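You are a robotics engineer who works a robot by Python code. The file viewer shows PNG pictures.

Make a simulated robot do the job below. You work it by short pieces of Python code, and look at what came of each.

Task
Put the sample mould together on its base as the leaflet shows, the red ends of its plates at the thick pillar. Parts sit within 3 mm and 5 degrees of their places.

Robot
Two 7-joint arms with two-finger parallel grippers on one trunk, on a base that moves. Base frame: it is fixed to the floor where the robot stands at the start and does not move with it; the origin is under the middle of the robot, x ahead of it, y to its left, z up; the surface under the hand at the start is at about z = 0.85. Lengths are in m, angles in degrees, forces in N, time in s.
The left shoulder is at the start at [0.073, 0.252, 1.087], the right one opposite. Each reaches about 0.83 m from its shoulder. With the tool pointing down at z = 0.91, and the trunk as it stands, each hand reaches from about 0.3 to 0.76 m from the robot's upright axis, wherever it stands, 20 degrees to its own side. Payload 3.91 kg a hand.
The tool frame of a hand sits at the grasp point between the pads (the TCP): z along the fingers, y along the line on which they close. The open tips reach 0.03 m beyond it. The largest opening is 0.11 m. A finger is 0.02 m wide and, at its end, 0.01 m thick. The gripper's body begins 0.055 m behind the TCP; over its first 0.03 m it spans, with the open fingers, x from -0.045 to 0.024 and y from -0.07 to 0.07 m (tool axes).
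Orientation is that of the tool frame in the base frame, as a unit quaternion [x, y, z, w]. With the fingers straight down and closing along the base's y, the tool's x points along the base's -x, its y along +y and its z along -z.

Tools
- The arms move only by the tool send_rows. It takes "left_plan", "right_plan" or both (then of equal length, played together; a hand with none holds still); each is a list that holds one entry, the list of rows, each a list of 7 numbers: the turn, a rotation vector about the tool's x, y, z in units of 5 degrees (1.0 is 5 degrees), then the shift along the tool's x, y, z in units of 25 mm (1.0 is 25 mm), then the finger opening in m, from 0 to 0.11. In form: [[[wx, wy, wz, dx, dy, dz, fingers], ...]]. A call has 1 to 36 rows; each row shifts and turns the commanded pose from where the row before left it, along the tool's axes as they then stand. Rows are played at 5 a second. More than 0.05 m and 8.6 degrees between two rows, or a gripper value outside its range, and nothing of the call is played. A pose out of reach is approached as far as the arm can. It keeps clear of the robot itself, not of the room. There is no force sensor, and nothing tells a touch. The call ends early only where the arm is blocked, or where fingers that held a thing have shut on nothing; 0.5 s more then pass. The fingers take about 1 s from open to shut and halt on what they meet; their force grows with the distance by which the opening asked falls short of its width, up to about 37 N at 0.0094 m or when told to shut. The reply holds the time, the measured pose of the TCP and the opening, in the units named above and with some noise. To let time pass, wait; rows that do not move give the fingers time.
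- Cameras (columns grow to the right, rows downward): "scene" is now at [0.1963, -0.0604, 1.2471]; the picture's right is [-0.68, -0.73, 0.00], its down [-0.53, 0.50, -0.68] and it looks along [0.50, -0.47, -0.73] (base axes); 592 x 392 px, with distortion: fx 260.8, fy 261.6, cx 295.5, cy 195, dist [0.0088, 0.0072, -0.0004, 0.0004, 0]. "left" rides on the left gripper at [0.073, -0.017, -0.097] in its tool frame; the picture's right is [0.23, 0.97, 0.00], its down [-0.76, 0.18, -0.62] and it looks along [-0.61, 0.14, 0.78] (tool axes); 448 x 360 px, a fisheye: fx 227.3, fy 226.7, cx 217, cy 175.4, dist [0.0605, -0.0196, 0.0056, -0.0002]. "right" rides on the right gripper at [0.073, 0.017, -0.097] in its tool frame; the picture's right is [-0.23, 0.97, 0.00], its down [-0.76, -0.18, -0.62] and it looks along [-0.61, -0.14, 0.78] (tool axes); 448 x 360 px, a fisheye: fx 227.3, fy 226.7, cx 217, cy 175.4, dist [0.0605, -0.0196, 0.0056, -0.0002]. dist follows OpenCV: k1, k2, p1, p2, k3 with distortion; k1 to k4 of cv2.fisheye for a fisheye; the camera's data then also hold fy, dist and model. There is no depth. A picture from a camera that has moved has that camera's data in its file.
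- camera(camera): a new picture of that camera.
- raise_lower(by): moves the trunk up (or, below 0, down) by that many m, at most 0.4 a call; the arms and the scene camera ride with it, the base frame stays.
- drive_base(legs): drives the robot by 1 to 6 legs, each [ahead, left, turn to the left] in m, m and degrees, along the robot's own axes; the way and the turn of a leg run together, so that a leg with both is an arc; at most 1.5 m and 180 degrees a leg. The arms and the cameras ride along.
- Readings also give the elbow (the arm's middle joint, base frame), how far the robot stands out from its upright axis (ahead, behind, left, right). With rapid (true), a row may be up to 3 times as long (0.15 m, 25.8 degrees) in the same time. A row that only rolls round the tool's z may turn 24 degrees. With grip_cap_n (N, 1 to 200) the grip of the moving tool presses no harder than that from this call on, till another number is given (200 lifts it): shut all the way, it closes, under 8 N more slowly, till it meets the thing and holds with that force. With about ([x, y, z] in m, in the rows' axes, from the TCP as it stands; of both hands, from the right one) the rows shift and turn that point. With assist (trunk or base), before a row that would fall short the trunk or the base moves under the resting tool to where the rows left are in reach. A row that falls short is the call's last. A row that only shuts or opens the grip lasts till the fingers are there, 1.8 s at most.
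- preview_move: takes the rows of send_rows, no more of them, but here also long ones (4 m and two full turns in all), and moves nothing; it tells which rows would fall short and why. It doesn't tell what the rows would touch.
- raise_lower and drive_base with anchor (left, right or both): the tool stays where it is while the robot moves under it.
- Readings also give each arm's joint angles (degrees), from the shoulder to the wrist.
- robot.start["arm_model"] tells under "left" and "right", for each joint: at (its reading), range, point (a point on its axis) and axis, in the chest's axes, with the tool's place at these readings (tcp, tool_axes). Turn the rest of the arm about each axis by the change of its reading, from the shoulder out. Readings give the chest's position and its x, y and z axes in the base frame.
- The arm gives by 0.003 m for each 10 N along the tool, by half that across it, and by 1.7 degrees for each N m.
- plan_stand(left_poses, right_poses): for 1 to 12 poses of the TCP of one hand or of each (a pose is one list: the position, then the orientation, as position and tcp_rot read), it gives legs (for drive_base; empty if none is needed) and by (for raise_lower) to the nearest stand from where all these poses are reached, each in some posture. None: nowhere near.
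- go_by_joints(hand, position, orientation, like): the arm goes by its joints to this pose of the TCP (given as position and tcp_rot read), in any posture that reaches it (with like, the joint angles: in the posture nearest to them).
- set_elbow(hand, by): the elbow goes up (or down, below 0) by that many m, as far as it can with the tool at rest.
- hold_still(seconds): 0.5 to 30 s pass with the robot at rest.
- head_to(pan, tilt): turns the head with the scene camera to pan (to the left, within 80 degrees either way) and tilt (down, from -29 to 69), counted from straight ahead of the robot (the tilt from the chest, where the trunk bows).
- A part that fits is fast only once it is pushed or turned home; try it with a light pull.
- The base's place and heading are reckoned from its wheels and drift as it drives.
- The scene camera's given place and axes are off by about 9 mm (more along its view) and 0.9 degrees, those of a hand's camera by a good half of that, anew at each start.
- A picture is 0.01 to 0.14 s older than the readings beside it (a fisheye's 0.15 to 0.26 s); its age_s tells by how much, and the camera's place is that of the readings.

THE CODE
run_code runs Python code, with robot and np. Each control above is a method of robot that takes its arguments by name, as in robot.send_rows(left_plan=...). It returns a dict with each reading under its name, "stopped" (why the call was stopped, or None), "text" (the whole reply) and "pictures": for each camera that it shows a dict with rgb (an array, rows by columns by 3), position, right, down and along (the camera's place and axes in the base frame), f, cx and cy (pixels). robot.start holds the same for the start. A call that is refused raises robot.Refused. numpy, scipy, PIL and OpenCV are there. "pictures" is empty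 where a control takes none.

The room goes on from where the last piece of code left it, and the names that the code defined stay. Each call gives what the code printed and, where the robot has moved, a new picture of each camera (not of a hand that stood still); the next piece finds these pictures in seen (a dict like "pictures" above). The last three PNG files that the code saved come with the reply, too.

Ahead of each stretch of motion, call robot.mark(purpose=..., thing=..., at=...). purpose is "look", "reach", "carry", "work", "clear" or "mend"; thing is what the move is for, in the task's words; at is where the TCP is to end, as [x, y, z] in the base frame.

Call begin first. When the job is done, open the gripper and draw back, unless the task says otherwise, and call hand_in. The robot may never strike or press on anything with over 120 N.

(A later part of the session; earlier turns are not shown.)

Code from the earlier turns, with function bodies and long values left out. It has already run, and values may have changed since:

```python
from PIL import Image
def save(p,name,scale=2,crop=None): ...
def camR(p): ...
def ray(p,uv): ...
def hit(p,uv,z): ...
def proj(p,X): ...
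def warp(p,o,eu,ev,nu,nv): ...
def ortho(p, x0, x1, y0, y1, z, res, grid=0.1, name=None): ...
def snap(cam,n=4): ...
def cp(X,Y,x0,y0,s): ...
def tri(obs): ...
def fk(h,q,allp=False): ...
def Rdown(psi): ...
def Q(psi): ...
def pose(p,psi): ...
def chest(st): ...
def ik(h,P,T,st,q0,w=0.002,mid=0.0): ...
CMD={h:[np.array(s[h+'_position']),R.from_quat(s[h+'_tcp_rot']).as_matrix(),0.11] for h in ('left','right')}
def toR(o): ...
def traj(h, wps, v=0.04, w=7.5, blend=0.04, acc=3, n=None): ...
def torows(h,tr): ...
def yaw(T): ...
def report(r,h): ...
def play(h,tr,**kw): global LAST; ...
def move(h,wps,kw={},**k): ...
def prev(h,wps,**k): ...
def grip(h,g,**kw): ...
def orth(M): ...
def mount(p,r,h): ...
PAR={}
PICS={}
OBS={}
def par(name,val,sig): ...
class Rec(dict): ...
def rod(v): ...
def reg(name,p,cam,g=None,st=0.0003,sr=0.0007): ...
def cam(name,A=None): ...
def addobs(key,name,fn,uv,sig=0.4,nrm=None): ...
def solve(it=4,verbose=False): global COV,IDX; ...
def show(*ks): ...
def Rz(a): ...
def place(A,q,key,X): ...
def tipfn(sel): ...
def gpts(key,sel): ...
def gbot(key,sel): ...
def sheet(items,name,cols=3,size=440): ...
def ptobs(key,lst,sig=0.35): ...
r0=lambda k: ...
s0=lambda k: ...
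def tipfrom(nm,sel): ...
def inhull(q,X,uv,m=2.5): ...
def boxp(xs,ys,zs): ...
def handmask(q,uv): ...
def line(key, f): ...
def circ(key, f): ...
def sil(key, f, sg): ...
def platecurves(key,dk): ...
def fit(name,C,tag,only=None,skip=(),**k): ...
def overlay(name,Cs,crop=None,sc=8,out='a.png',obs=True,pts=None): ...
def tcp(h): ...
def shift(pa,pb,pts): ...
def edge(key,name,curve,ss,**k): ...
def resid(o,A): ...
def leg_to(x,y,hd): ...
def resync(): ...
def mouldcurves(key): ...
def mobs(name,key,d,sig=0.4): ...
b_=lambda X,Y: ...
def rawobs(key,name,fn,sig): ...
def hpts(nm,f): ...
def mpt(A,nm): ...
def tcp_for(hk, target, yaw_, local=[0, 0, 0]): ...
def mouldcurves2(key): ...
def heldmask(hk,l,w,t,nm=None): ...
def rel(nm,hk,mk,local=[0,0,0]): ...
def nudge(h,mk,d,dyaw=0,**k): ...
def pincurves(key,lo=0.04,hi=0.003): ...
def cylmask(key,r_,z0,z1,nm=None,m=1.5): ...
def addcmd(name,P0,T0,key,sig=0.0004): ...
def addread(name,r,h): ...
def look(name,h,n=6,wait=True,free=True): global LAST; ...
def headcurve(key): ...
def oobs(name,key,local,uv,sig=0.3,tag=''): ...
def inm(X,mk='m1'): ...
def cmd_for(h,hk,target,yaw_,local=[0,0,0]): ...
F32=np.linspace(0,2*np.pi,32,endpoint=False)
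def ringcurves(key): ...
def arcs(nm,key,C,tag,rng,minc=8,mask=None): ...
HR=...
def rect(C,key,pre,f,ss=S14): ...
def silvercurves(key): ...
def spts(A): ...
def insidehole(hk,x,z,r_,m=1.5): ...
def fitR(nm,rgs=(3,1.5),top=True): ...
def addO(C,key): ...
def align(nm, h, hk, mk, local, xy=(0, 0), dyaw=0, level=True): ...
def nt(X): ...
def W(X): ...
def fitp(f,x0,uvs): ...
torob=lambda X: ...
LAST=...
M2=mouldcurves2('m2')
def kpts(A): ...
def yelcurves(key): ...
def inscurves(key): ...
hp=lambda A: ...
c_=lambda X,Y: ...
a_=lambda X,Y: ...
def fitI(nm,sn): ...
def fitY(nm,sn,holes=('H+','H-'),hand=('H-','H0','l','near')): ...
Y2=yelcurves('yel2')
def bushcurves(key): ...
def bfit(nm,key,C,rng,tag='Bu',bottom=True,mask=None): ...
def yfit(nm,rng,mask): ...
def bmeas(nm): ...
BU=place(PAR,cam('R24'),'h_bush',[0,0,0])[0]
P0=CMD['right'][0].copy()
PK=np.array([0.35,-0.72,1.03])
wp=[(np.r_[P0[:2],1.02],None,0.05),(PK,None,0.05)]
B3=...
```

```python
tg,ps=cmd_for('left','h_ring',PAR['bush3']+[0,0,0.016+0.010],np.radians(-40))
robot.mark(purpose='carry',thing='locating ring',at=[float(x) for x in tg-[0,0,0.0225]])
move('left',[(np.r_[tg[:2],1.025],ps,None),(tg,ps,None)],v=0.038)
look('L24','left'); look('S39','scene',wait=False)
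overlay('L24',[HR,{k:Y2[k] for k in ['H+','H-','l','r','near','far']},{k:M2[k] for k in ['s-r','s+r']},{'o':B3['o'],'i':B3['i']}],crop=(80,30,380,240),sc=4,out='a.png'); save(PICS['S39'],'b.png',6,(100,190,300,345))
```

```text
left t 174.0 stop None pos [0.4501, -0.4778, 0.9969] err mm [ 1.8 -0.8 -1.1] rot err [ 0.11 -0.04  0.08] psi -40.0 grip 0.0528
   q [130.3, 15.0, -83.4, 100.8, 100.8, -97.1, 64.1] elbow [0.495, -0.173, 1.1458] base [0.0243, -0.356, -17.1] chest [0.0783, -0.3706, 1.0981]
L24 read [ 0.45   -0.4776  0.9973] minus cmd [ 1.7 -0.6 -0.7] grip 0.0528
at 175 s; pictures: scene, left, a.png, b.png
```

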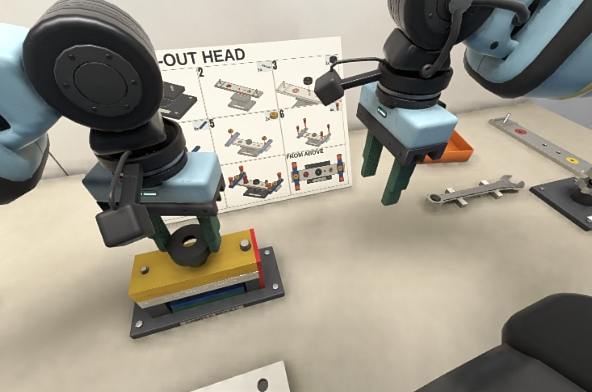

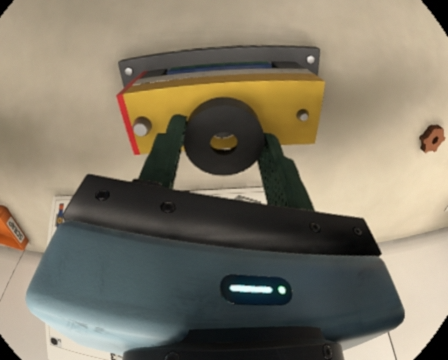

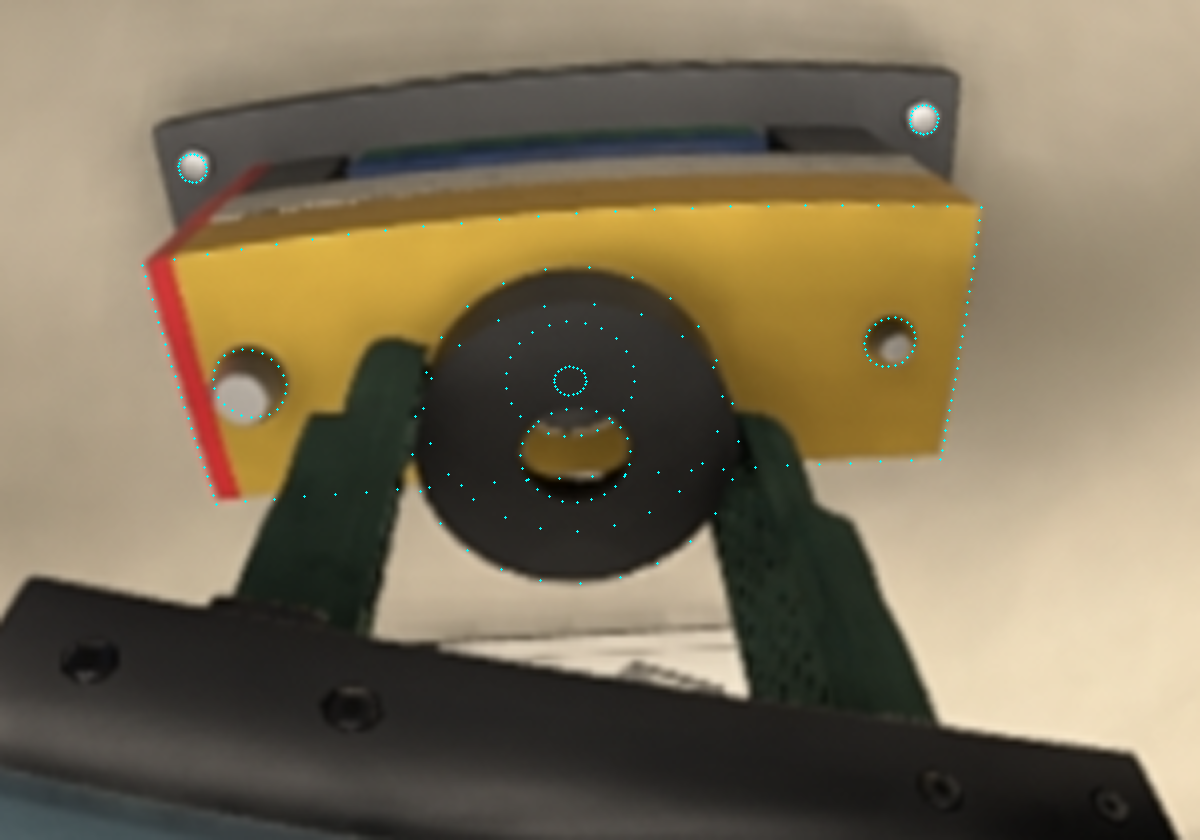

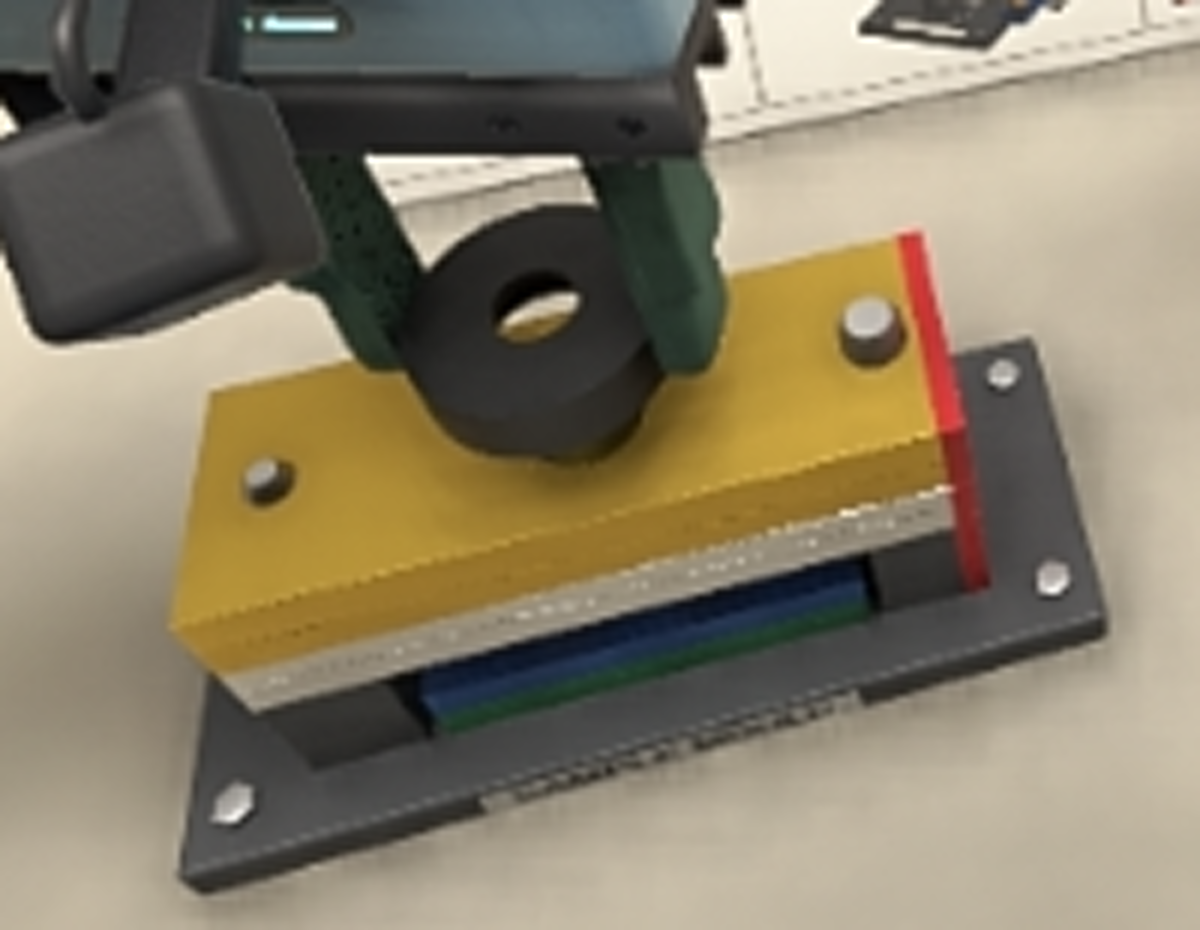

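```python
def rmeas(L,S):
    rm=cylmask('h_ring',0.0275,0,-0.0165,nm=L)
    def fm(q,uv):
        c=cam(L); m=np.zeros(len(uv),bool)
        for sg in (1,-1):
            X=boxp([-0.013,0.013],[sg*0.0255,sg*0.048],[-0.06,0.034])@c['T'].T+c['P']; m|=inhull(q,X,uv,1.0)
        return m
    both=lambda q,uv: rm(q,uv)|fm(q,uv)
    for rng in (2.2,1.2):
        arcs(L,'h_ring',HR,'HR',rng)
        fit(L,M2,'M',only=['s-r','s+r','T+'],rng=rng,quiet=True)
        fit(L,Y2,'Y',only=['l','r','near','far'],rng=rng,quiet=True,mask=rm)
        fit(S,M2,'M',only=['s-r','s+r','s+l','T+','T-'],rng=rng,quiet=True)
        fit(S,Y2,'Y',only=['r','near','far'],rng=rng,quiet=True,mask=both)
        q=cam(S); X=place(PAR,cam(L),'h_ring',[[0,0,0],[1,0,0],[0,1,0]]); v=q['position']-X[0]; a=np.arctan2(v@(X[2]-X[0]),v@(X[1]-X[0]))
        for k,ss in (('o',a+np.pi+np.linspace(-1.6,1.6,24)),('b',a+np.linspace(-1.5,1.5,20)),('i',a+np.linspace(-1,1,8))):
            edge('SR'+k,S,(lambda A,q,s_,k=k:HR[k][0](A,cam(L,A),s_)),ss,rng=rng,minc=14,mask=fm,quiet=True)
        solve(3)
    solve(1,[L,S]); print(PAR['h_ring'],'bush',inm(PAR['bush3'],'yel2'))
    SR={k:((lambda A,q,s_,k=k:HR[k][0](A,cam(L,A),s_)),F32) for k in HR}
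    overlay(S,[SR],out='b.png'); overlay(L,[HR,{k:Y2[k] for k in ['H+','H-','l','r','near','far']},{'o':B3['o'],'i':B3['i']}],crop=(80,30,380,240),sc=4,out='a.png')
    return rel(L,'h_ring','yel2',[0,0,-0.016])[0]
e=rmeas('L24','S39')
```

```text
('L24', 'read') [-0.  0.  0.  0. -0.  0.]
('L24', 'cmd') [ 0. -0.  0. -0. -0.  0.]
('L24', 'HRo') n16 mean 0.01 rms 0.11
('L24', 'HRb') n12 mean -0.02 rms 0.13
('L24', 'Ms+r') n20 mean -0.27 rms 0.29
('L24', 'Ms-r') n20 mean -0.22 rms 0.26
('L24', 'MT+') n20 mean -0.08 rms 0.21
('L24', 'Yfar') n14 mean -0.02 rms 0.11
('L24', 'Ynear') n14 mean 0.04 rms 0.11
('L24', 'Yr') n14 mean 0.04 rms 0.12
('S39', 'Ms+l') n20 mean 0.04 rms 0.11
('S39', 'Ms+r') n20 mean 0.06 rms 0.14
('S39', 'Ms-r') n20 mean 0.03 rms 0.16
('S39', 'MT-') n20 mean -0.08 rms 0.10
('S39', 'MT+') n20 mean -0.10 rms 0.14
('S39', 'Yfar') n14 mean 0.01 rms 0.13
('S39', 'Ynear') n14 mean 0.02 rms 0.13
('S39', 'Yr') n14 mean 0.10 rms 0.29
('S39', 'SRo') n7 mean 0.20 rms 0.22
('S39', 'SRb') n11 mean 0.10 rms 0.36
('S39', 'SRi') n8 mean 0.00 rms 0.21
[-0.0007  0.     -0.0222  0.     -0.0001 -0.0019] bush [-0.25 -0.56 12.6 ]
S39 crop (155, 213, 223, 275) 12
L24 h_ring in yel2 mm [-0.43  0.94 23.15] yaw 72.93 pitch 0.15 roll 0.04 | fit-read mm [-0.44  0.17  1.51] fit-campose [-0.36 -0.69 -0.25]
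at 175 s; pictures: b.png, a.png
```

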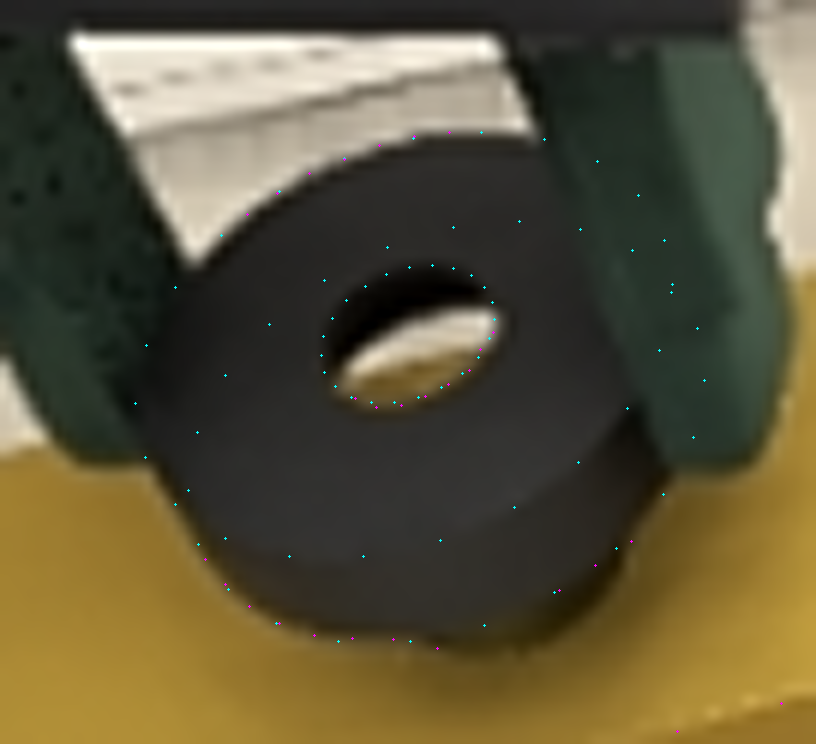

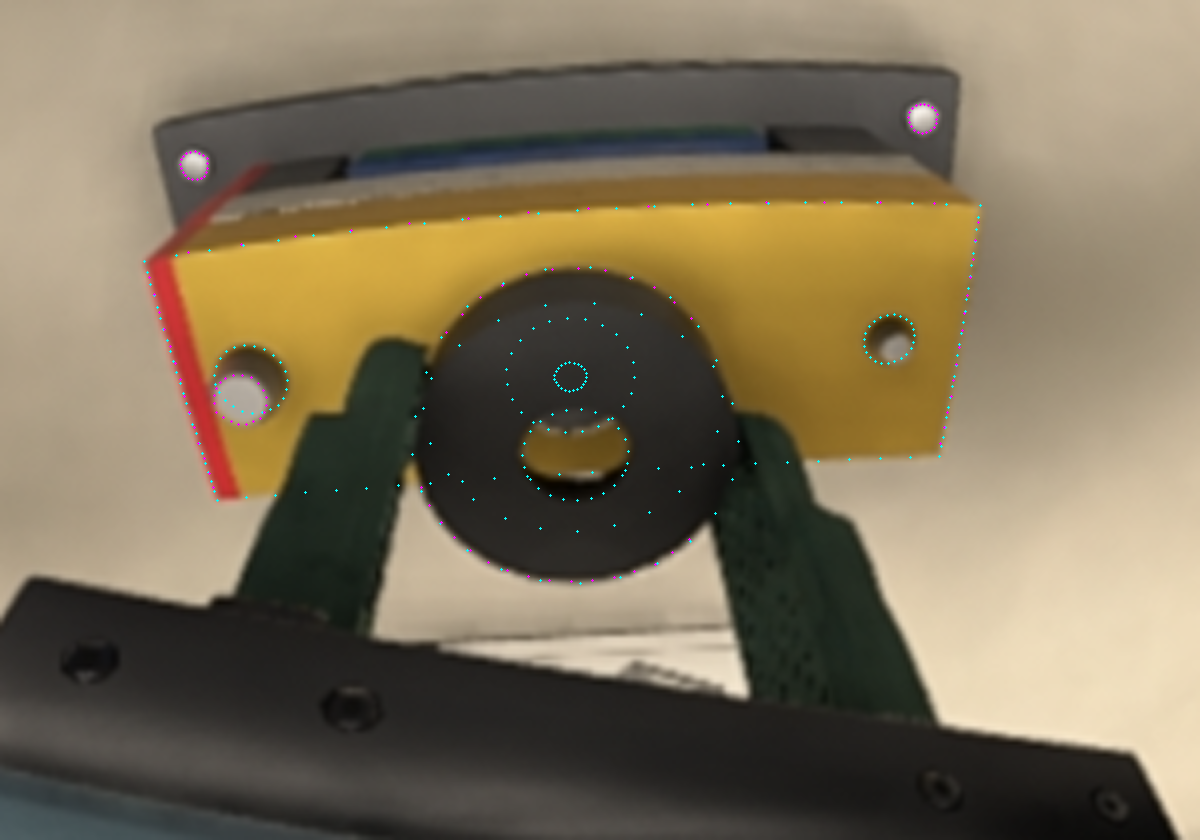

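```python
P0=CMD['left'][0].copy(); d=Rz(PAR['m2'][3])@np.array([0.0001,-0.0011,0])
move('left',[(P0+d+[0,0,-0.006],None,None),(P0+d+[0,0,-0.017],None,None)],v=0.004)
look('L25','left',free=False); look('S40','scene',wait=False)
e=rmeas('L25','S40')
```

```text
left t 176.1 stop None pos [0.4493, -0.4765, 0.9812] err mm [2.  0.2 0.2] rot err [-0.    0.    0.08] psi -40.0 grip 0.0528
   q [128.6, 15.3, -84.4, 102.0, 99.1, -95.9, 64.5] elbow [0.4973, -0.1725, 1.1355] base [0.0243, -0.356, -17.1] chest [0.0783, -0.3706, 1.0981]
L25 read [ 0.4494 -0.4765  0.9812] minus cmd [2.1 0.2 0.2] grip 0.0528
('L25', 'read') [-0. -0.  0.  0. -0.  0.]
('L25', 'cmd') [ 0.  0. -0. -0. -0.  0.]
('L25', 'HRo') n16 mean 0.01 rms 0.11
('L25', 'HRb') n12 mean -0.02 rms 0.13
('L25', 'Ms+r') n20 mean -0.17 rms 0.23
('L25', 'Ms-r') n20 mean -0.17 rms 0.24
('L25', 'MT+') n20 mean -0.02 rms 0.17
('L25', 'Yfar') n14 mean -0.04 rms 0.08
('L25', 'Ynear') n14 mean 0.08 rms 0.12
('L25', 'Yr') n14 mean -0.04 rms 0.11
('S40', 'Ms+l') n20 mean 0.06 rms 0.13
('S40', 'Ms+r') n20 mean 0.04 rms 0.11
('S40', 'Ms-r') n20 mean 0.04 rms 0.19
('S40', 'MT-') n20 mean -0.08 rms 0.09
('S40', 'MT+') n20 mean -0.09 rms 0.15
('S40', 'Yfar') n14 mean 0.02 rms 0.13
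('S40', 'Ynear') n13 mean -0.03 rms 0.27
('S40', 'Yr') n14 mean -0.02 rms 0.36
('S40', 'SRo') n7 mean 0.06 rms 0.11
('S40', 'SRb') n13 mean 0.07 rms 0.12
('S40', 'SRi') n8 mean 0.07 rms 0.13
[-0.0007  0.     -0.0222  0.     -0.     -0.0027] bush [-0.24 -0.58 12.6 ]
S40 crop (160, 221, 225, 283) 12
L25 h_ring in yel2 mm [-0.82  0.15  5.74] yaw 72.96 pitch 0.20 roll 0.04 | fit-read mm [-0.4  -0.23  0.23] fit-campose [-0.72 -0.09  1.06]
at 177 s; pictures: scene, left, b.png, a.png
```

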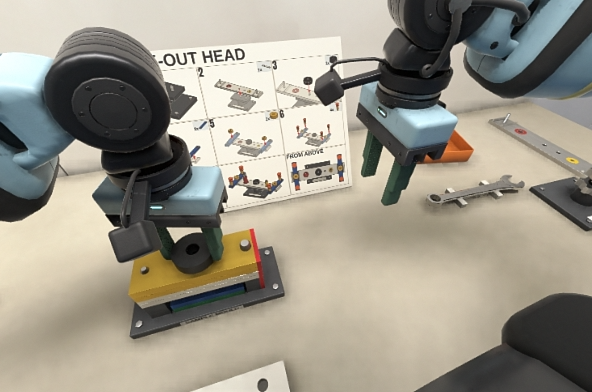

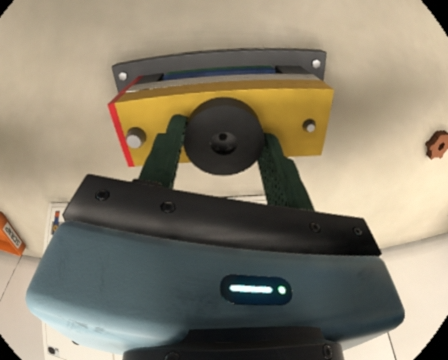

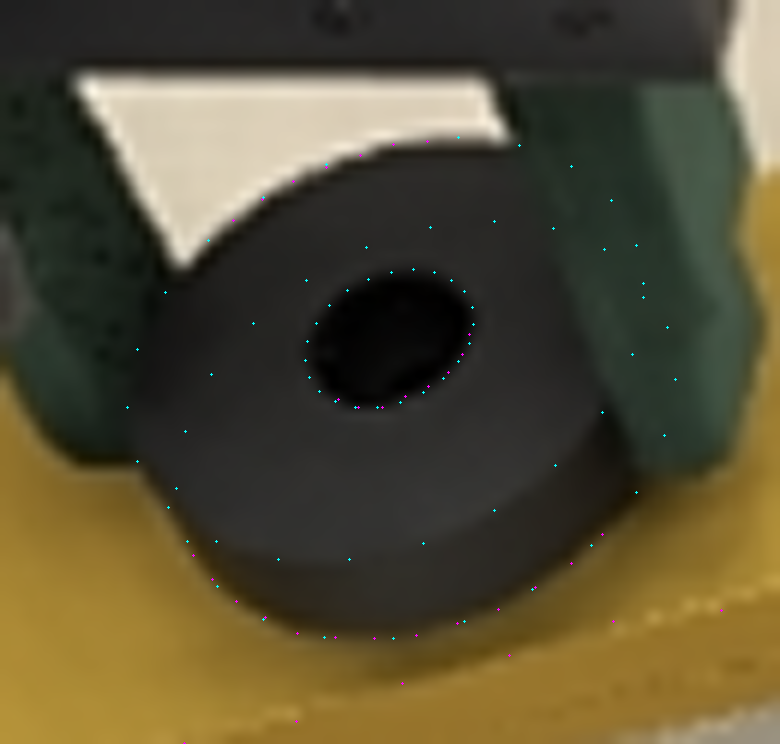

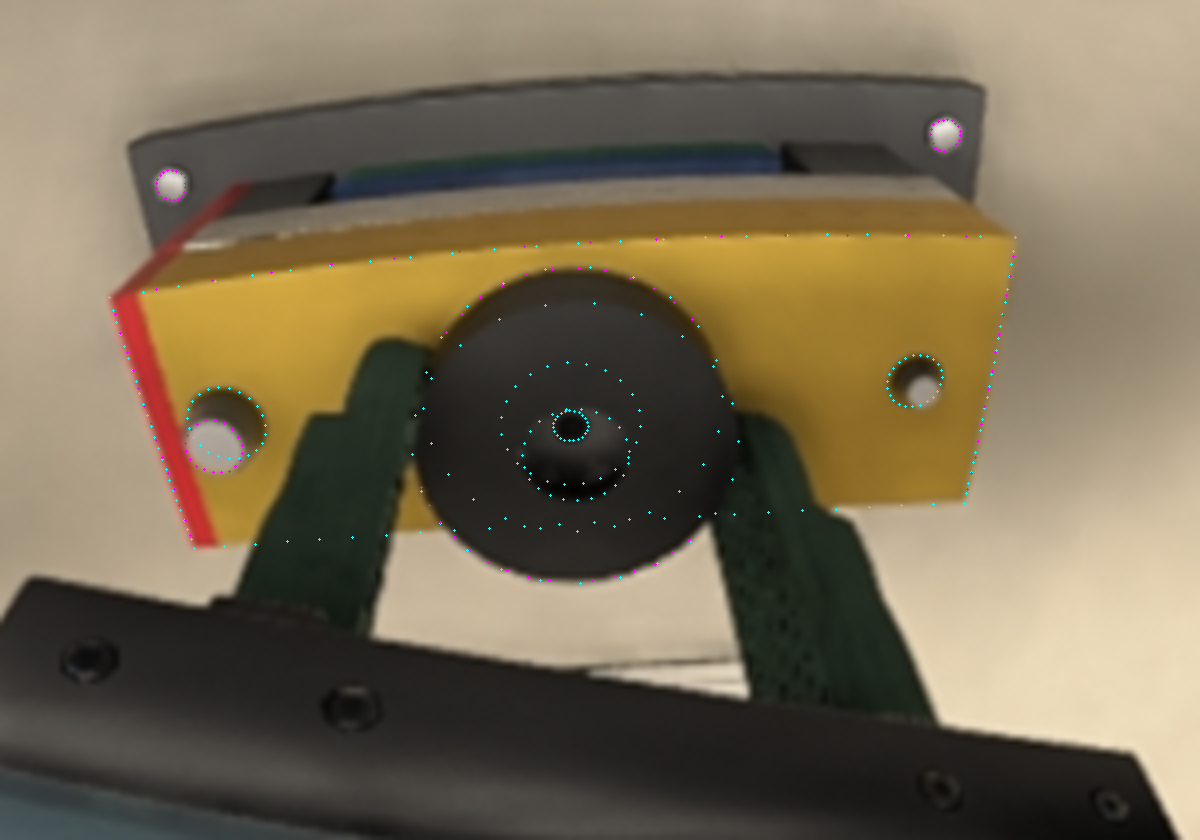

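```python
nudge('left','m2',[0.0003,-0.0002,-0.0080],v=0.003)
look('L26','left',free=False); OBS.pop(('L26','cmd')); look('S41','scene',wait=False)
e=rmeas('L26','S41')
```

```text
left t 177.8 stop None pos [0.4492, -0.4753, 0.9745] err mm [2.2 1.6 1.5] rot err [-0.    0.    0.08] psi -40.0 grip 0.0528
   q [128.0, 15.5, -84.7, 102.4, 98.5, -95.5, 64.7] elbow [0.4984, -0.1738, 1.1301] base [0.0243, -0.356, -17.1] chest [0.078, -0.3704, 1.0982]
L26 read [ 0.4492 -0.4753  0.9745] minus cmd [2.2 1.6 1.5] grip 0.0528
('L26', 'read') [-0. -0.  0. -0. -0.  0.]
('L26', 'HRo') n16 mean -0.03 rms 0.13
('L26', 'HRb') n12 mean -0.02 rms 0.13
('L26', 'Ms+r') n20 mean -0.16 rms 0.25
('L26', 'Ms-r') n20 mean -0.18 rms 0.25
('L26', 'MT+') n20 mean 0.00 rms 0.13
('L26', 'Yfar') n14 mean -0.01 rms 0.07
('L26', 'Ynear') n14 mean 0.05 rms 0.14
('L26', 'Yr') n14 mean 0.03 rms 0.14
('S41', 'Ms+l') n20 mean 0.04 rms 0.09
('S41', 'Ms+r') n20 mean 0.03 rms 0.16
('S41', 'Ms-r') n20 mean 0.08 rms 0.20
('S41', 'MT-') n20 mean -0.10 rms 0.13
('S41', 'MT+') n20 mean -0.10 rms 0.15
('S41', 'Yfar') n14 mean 0.03 rms 0.12
('S41', 'Ynear') n11 mean -0.08 rms 0.40
('S41', 'Yr') n11 mean -0.03 rms 0.35
('S41', 'SRo') n7 mean 0.09 rms 0.12
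('S41', 'SRb') n13 mean 0.16 rms 0.29
('S41', 'SRi') n8 mean -0.02 rms 0.12
[-0.0007  0.     -0.0222  0.      0.0001 -0.0037] bush [-0.23 -0.6  12.63]
S41 crop (161, 224, 226, 286) 12
L26 h_ring in yel2 mm [-0.98 -0.44  0.04] yaw 72.96 pitch 0.23 roll -0.02 | fit-read mm [-0.64 -0.98  1.23] fit-campose [-0.57  0.22  0.61]
at 178 s; pictures: scene, left, b.png, a.png
```

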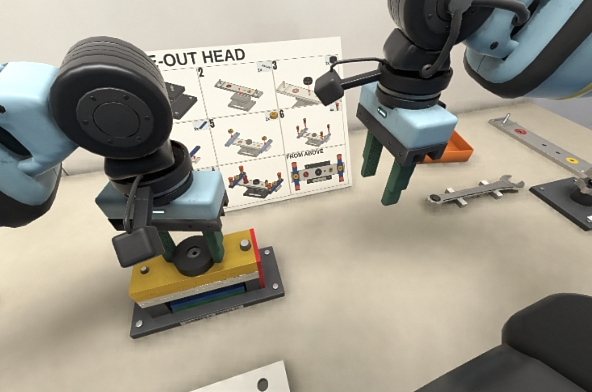

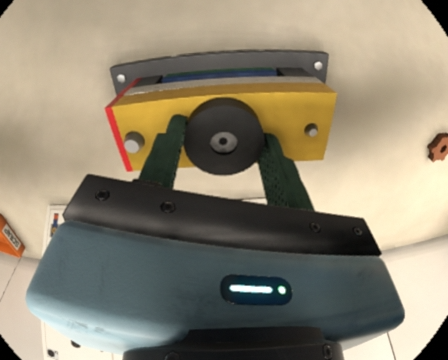

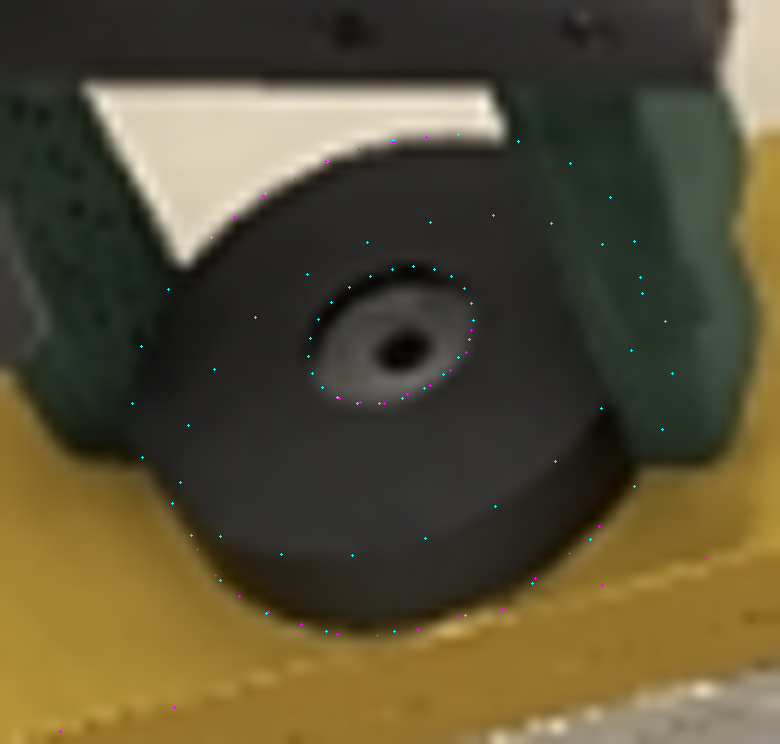

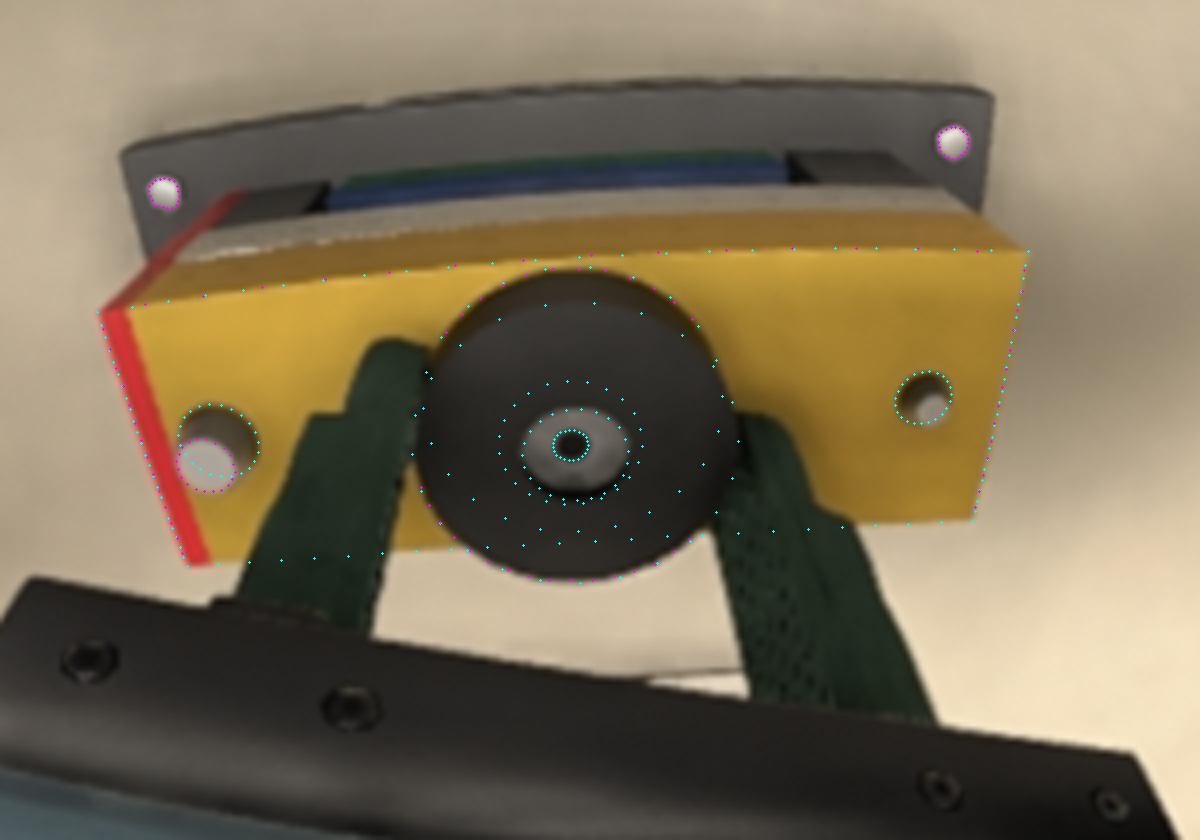

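```python
ims=[PICS[n]['rgb'] for n in ['S0','S1','S2','S3','S4','S5']]
Image.fromarray(np.vstack([np.hstack(ims[:2]),np.hstack(ims[2:4]),np.hstack(ims[4:])])).save('a.png')
```

```text
at 178 s; pictures: a.png
```

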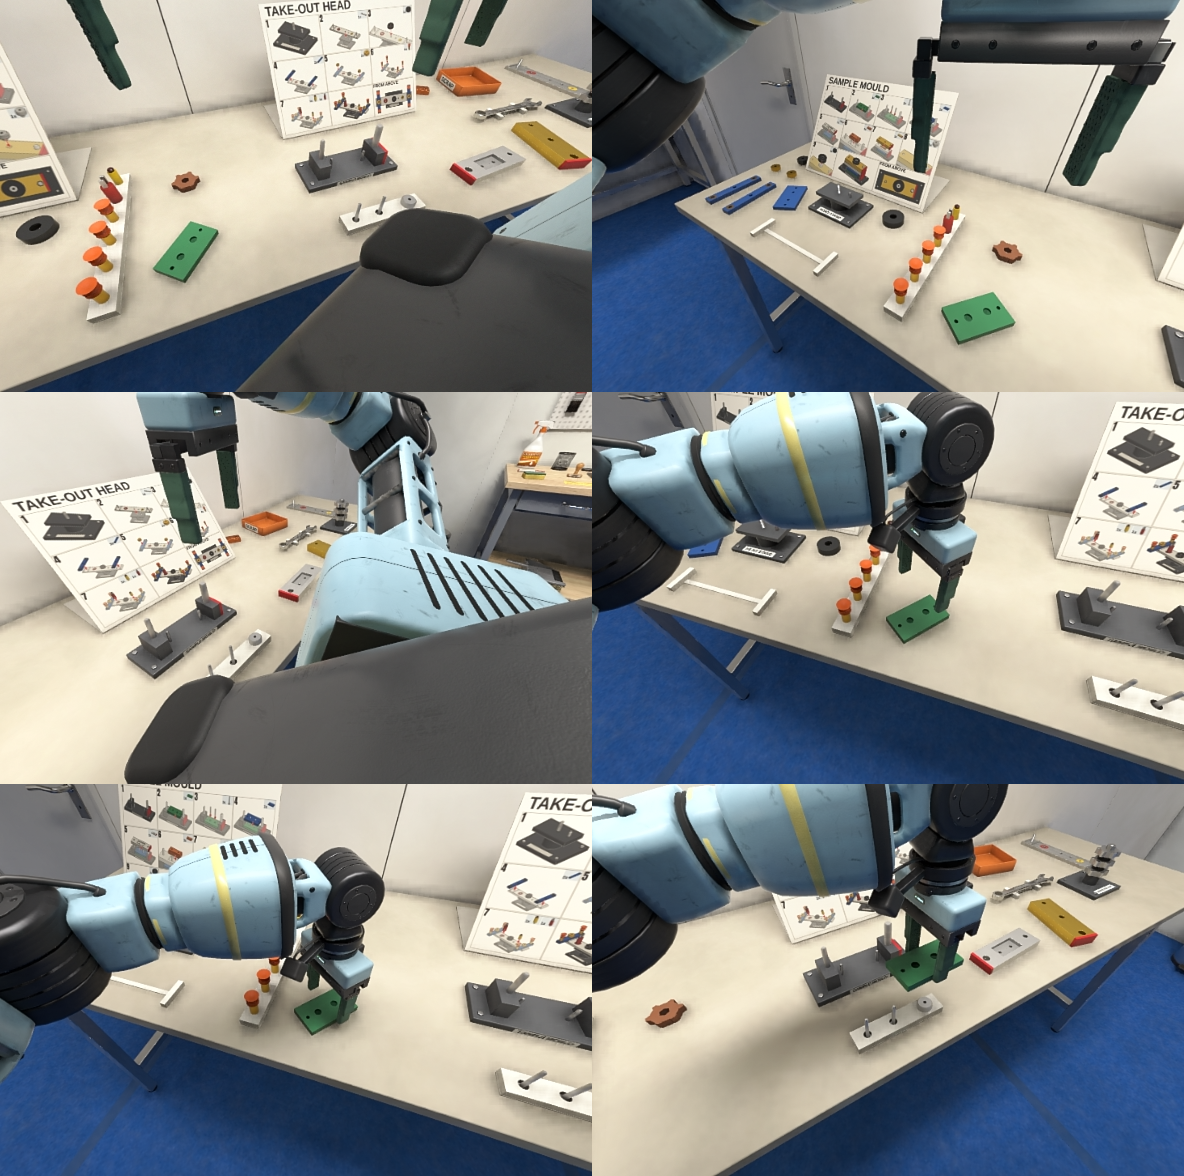

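```python
nms=['L0','L1','L16','L17','L18','L21','L22','L2']
ims=[PICS[n]['rgb'] for n in nms]
Image.fromarray(np.vstack([np.hstack(ims[:4]),np.hstack(ims[4:])])).save('a.png')
save(PICS['S1'],'b.png',8,(200,65,375,215))
```

```text
at 178 s; pictures: a.png, b.png
```

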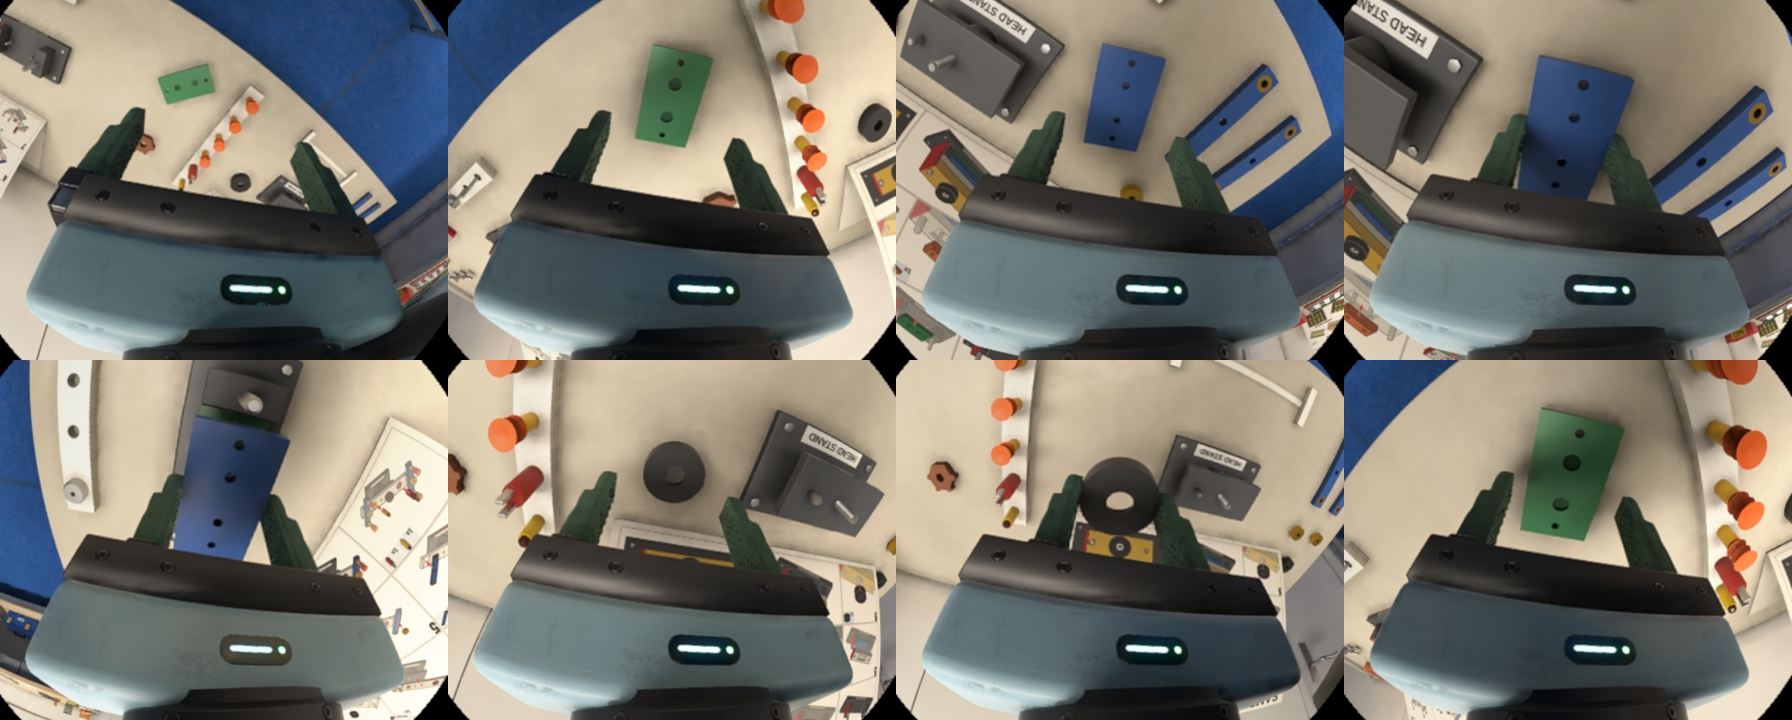

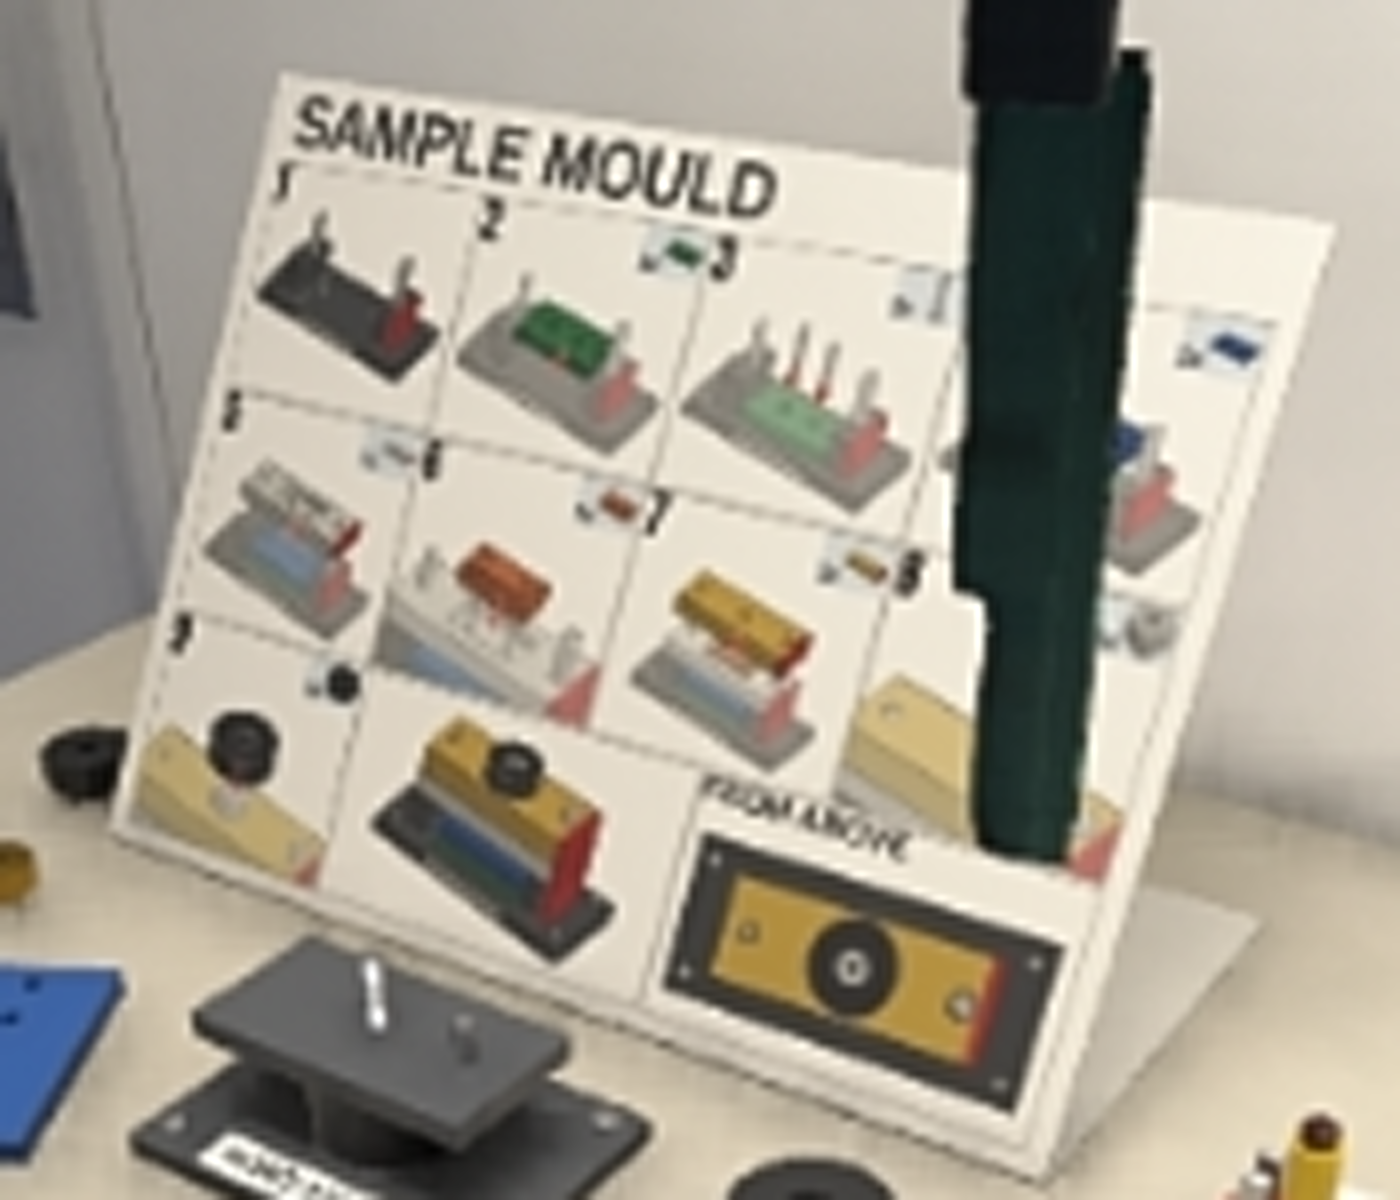

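```python
RG=place(PAR,cam('L26'),'h_ring',[0,0,0])[0]
P0=CMD['left'][0].copy(); PK=np.array([0.47,-0.28,1.04])
wp=[(np.r_[P0[:2],1.03],None,0.068),(PK,None,0.068)]
if prev('left',wp,v=0.036):
    robot.mark(purpose='clear',thing='locating ring',at=[float(x) for x in PK])
    play('left',[(P0+[0,0,0.002],CMD['left'][1],0.052),(P0+[0,0,0.002],CMD['left'][1],0.068)])
    move('left',wp,v=0.036)
    look('S42','scene'); save(PICS['S42'],'b.png',6,(100,190,300,345))
    par('ring3',RG,[0.003,0.003,0.002]); R3c=ringcurves('ring3'); rm=cylmask('ring3',0.0275,0,-0.0165)
    for rng in (2,1.2):
        fit('S42',M2,'M',only=['s-r','s+r','s+l','T+','T-'],rng=rng,quiet=True); arcs('S42','ring3',R3c,'R',rng); fit('S42',B3,'B',only=['i'],rng=1.2,quiet=True)
        fit('S42',Y2,'Y',only=['l','r','near','far'],rng=rng,quiet=True,mask=rm); solve(3)
    solve(1,['S42']); print('ring top',inm(PAR['ring3'],'m2'),'bush top',inm(PAR['bush3'],'m2'),'yellow top',inm(PAR['yel2'][:3],'m2'))
```

```text
10 every row is in reach
left t 179.0 stop None pos [0.4479, -0.4753, 0.9731] err mm [ 0.9  1.6 -1.9] rot err [-0.    0.    0.08] psi -40.0 grip 0.0678
   q [127.9, 15.5, -84.8, 102.5, 98.3, -95.4, 64.8] elbow [0.4967, -0.172, 1.1294] base [0.0243, -0.356, -17.1] chest [0.0781, -0.3705, 1.0981]
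left t 181.4 stop None pos [0.4712, -0.2817, 1.0405] err mm [ 1.2 -1.7  0.5] rot err [-0.19 -0.18  0.08] psi -40.0 grip 0.0678
   q [131.7, 48.4, -75.9, 121.6, 108.4, -104.6, 53.6] elbow [0.4631, 0.0128, 1.1412] base [0.0243, -0.356, -17.1] chest [0.0782, -0.3705, 1.0983]
('S42', 'Ms+l') n20 mean 0.05 rms 0.19
('S42', 'Ms+r') n20 mean 0.04 rms 0.11
('S42', 'Ms-r') n20 mean -0.02 rms 0.15
('S42', 'MT-') n20 mean -0.11 rms 0.26
('S42', 'MT+') n20 mean -0.08 rms 0.17
('S42', 'Ro') n24 mean 0.02 rms 0.11
('S42', 'Rb') n12 mean 0.02 rms 0.11
('S42', 'Bi') n20 mean 0.04 rms 0.15
('S42', 'Yfar') n14 mean 0.07 rms 0.22
('S42', 'Yl') n9 mean 0.00 rms 0.08
('S42', 'Ynear') n14 mean 0.05 rms 0.13
('S42', 'Yr') n12 mean 0.12 rms 0.22
ring top [-0.48 -1.   92.81] bush top [ 0.06 -0.8  88.78] yellow top [ 0.37 -0.17 76.13]
at 182 s; pictures: scene, left, b.png
```

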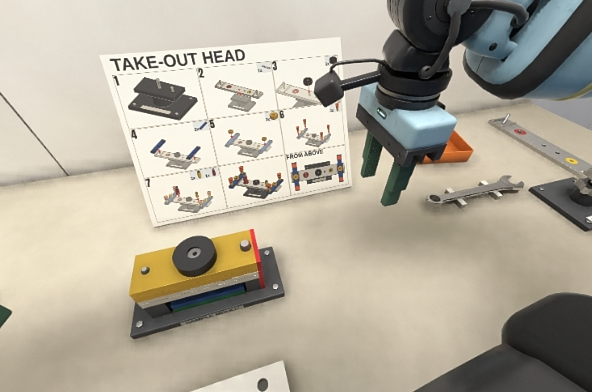

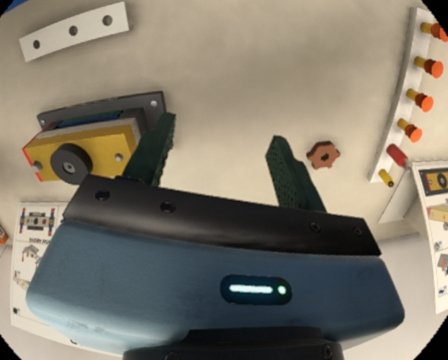

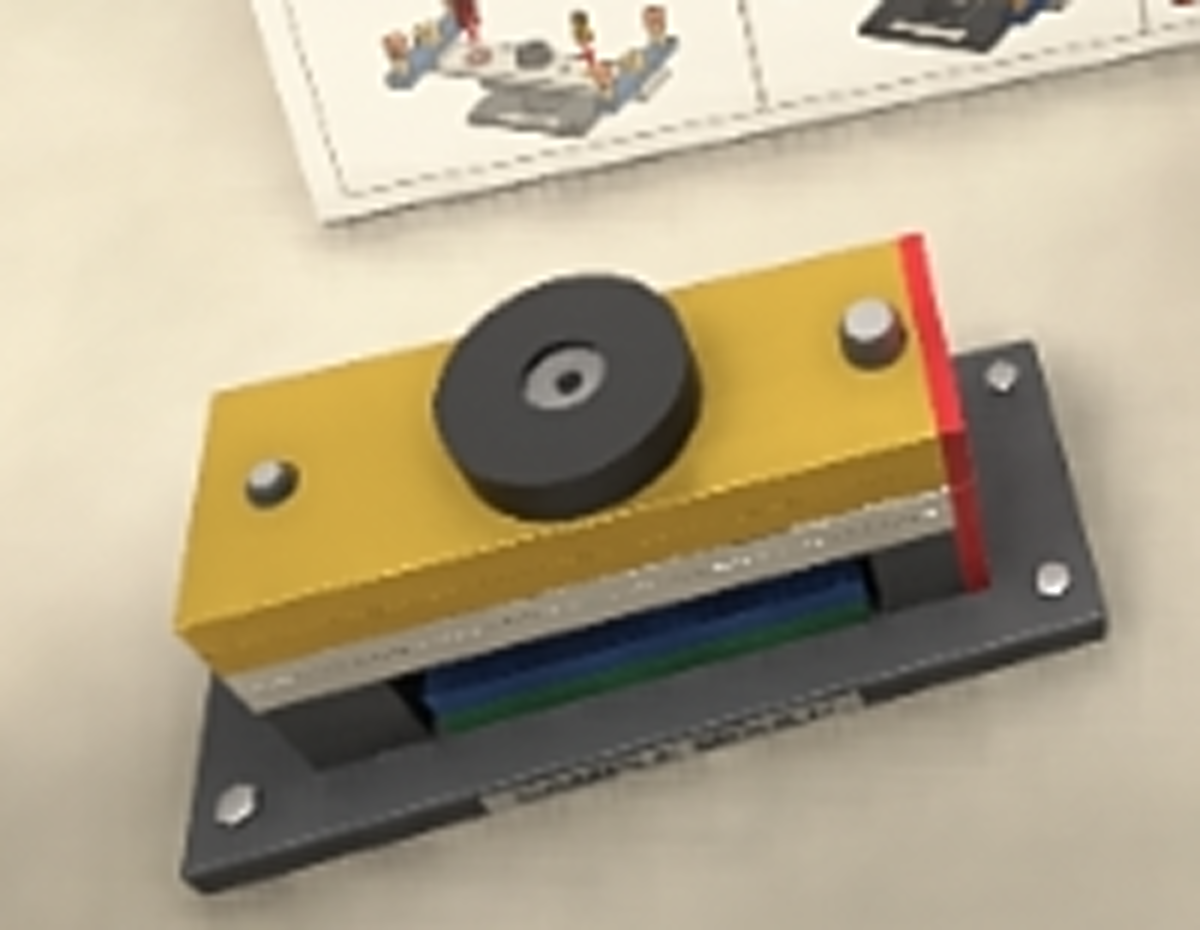

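Request:
hand_in()

```text
Handed in.
```

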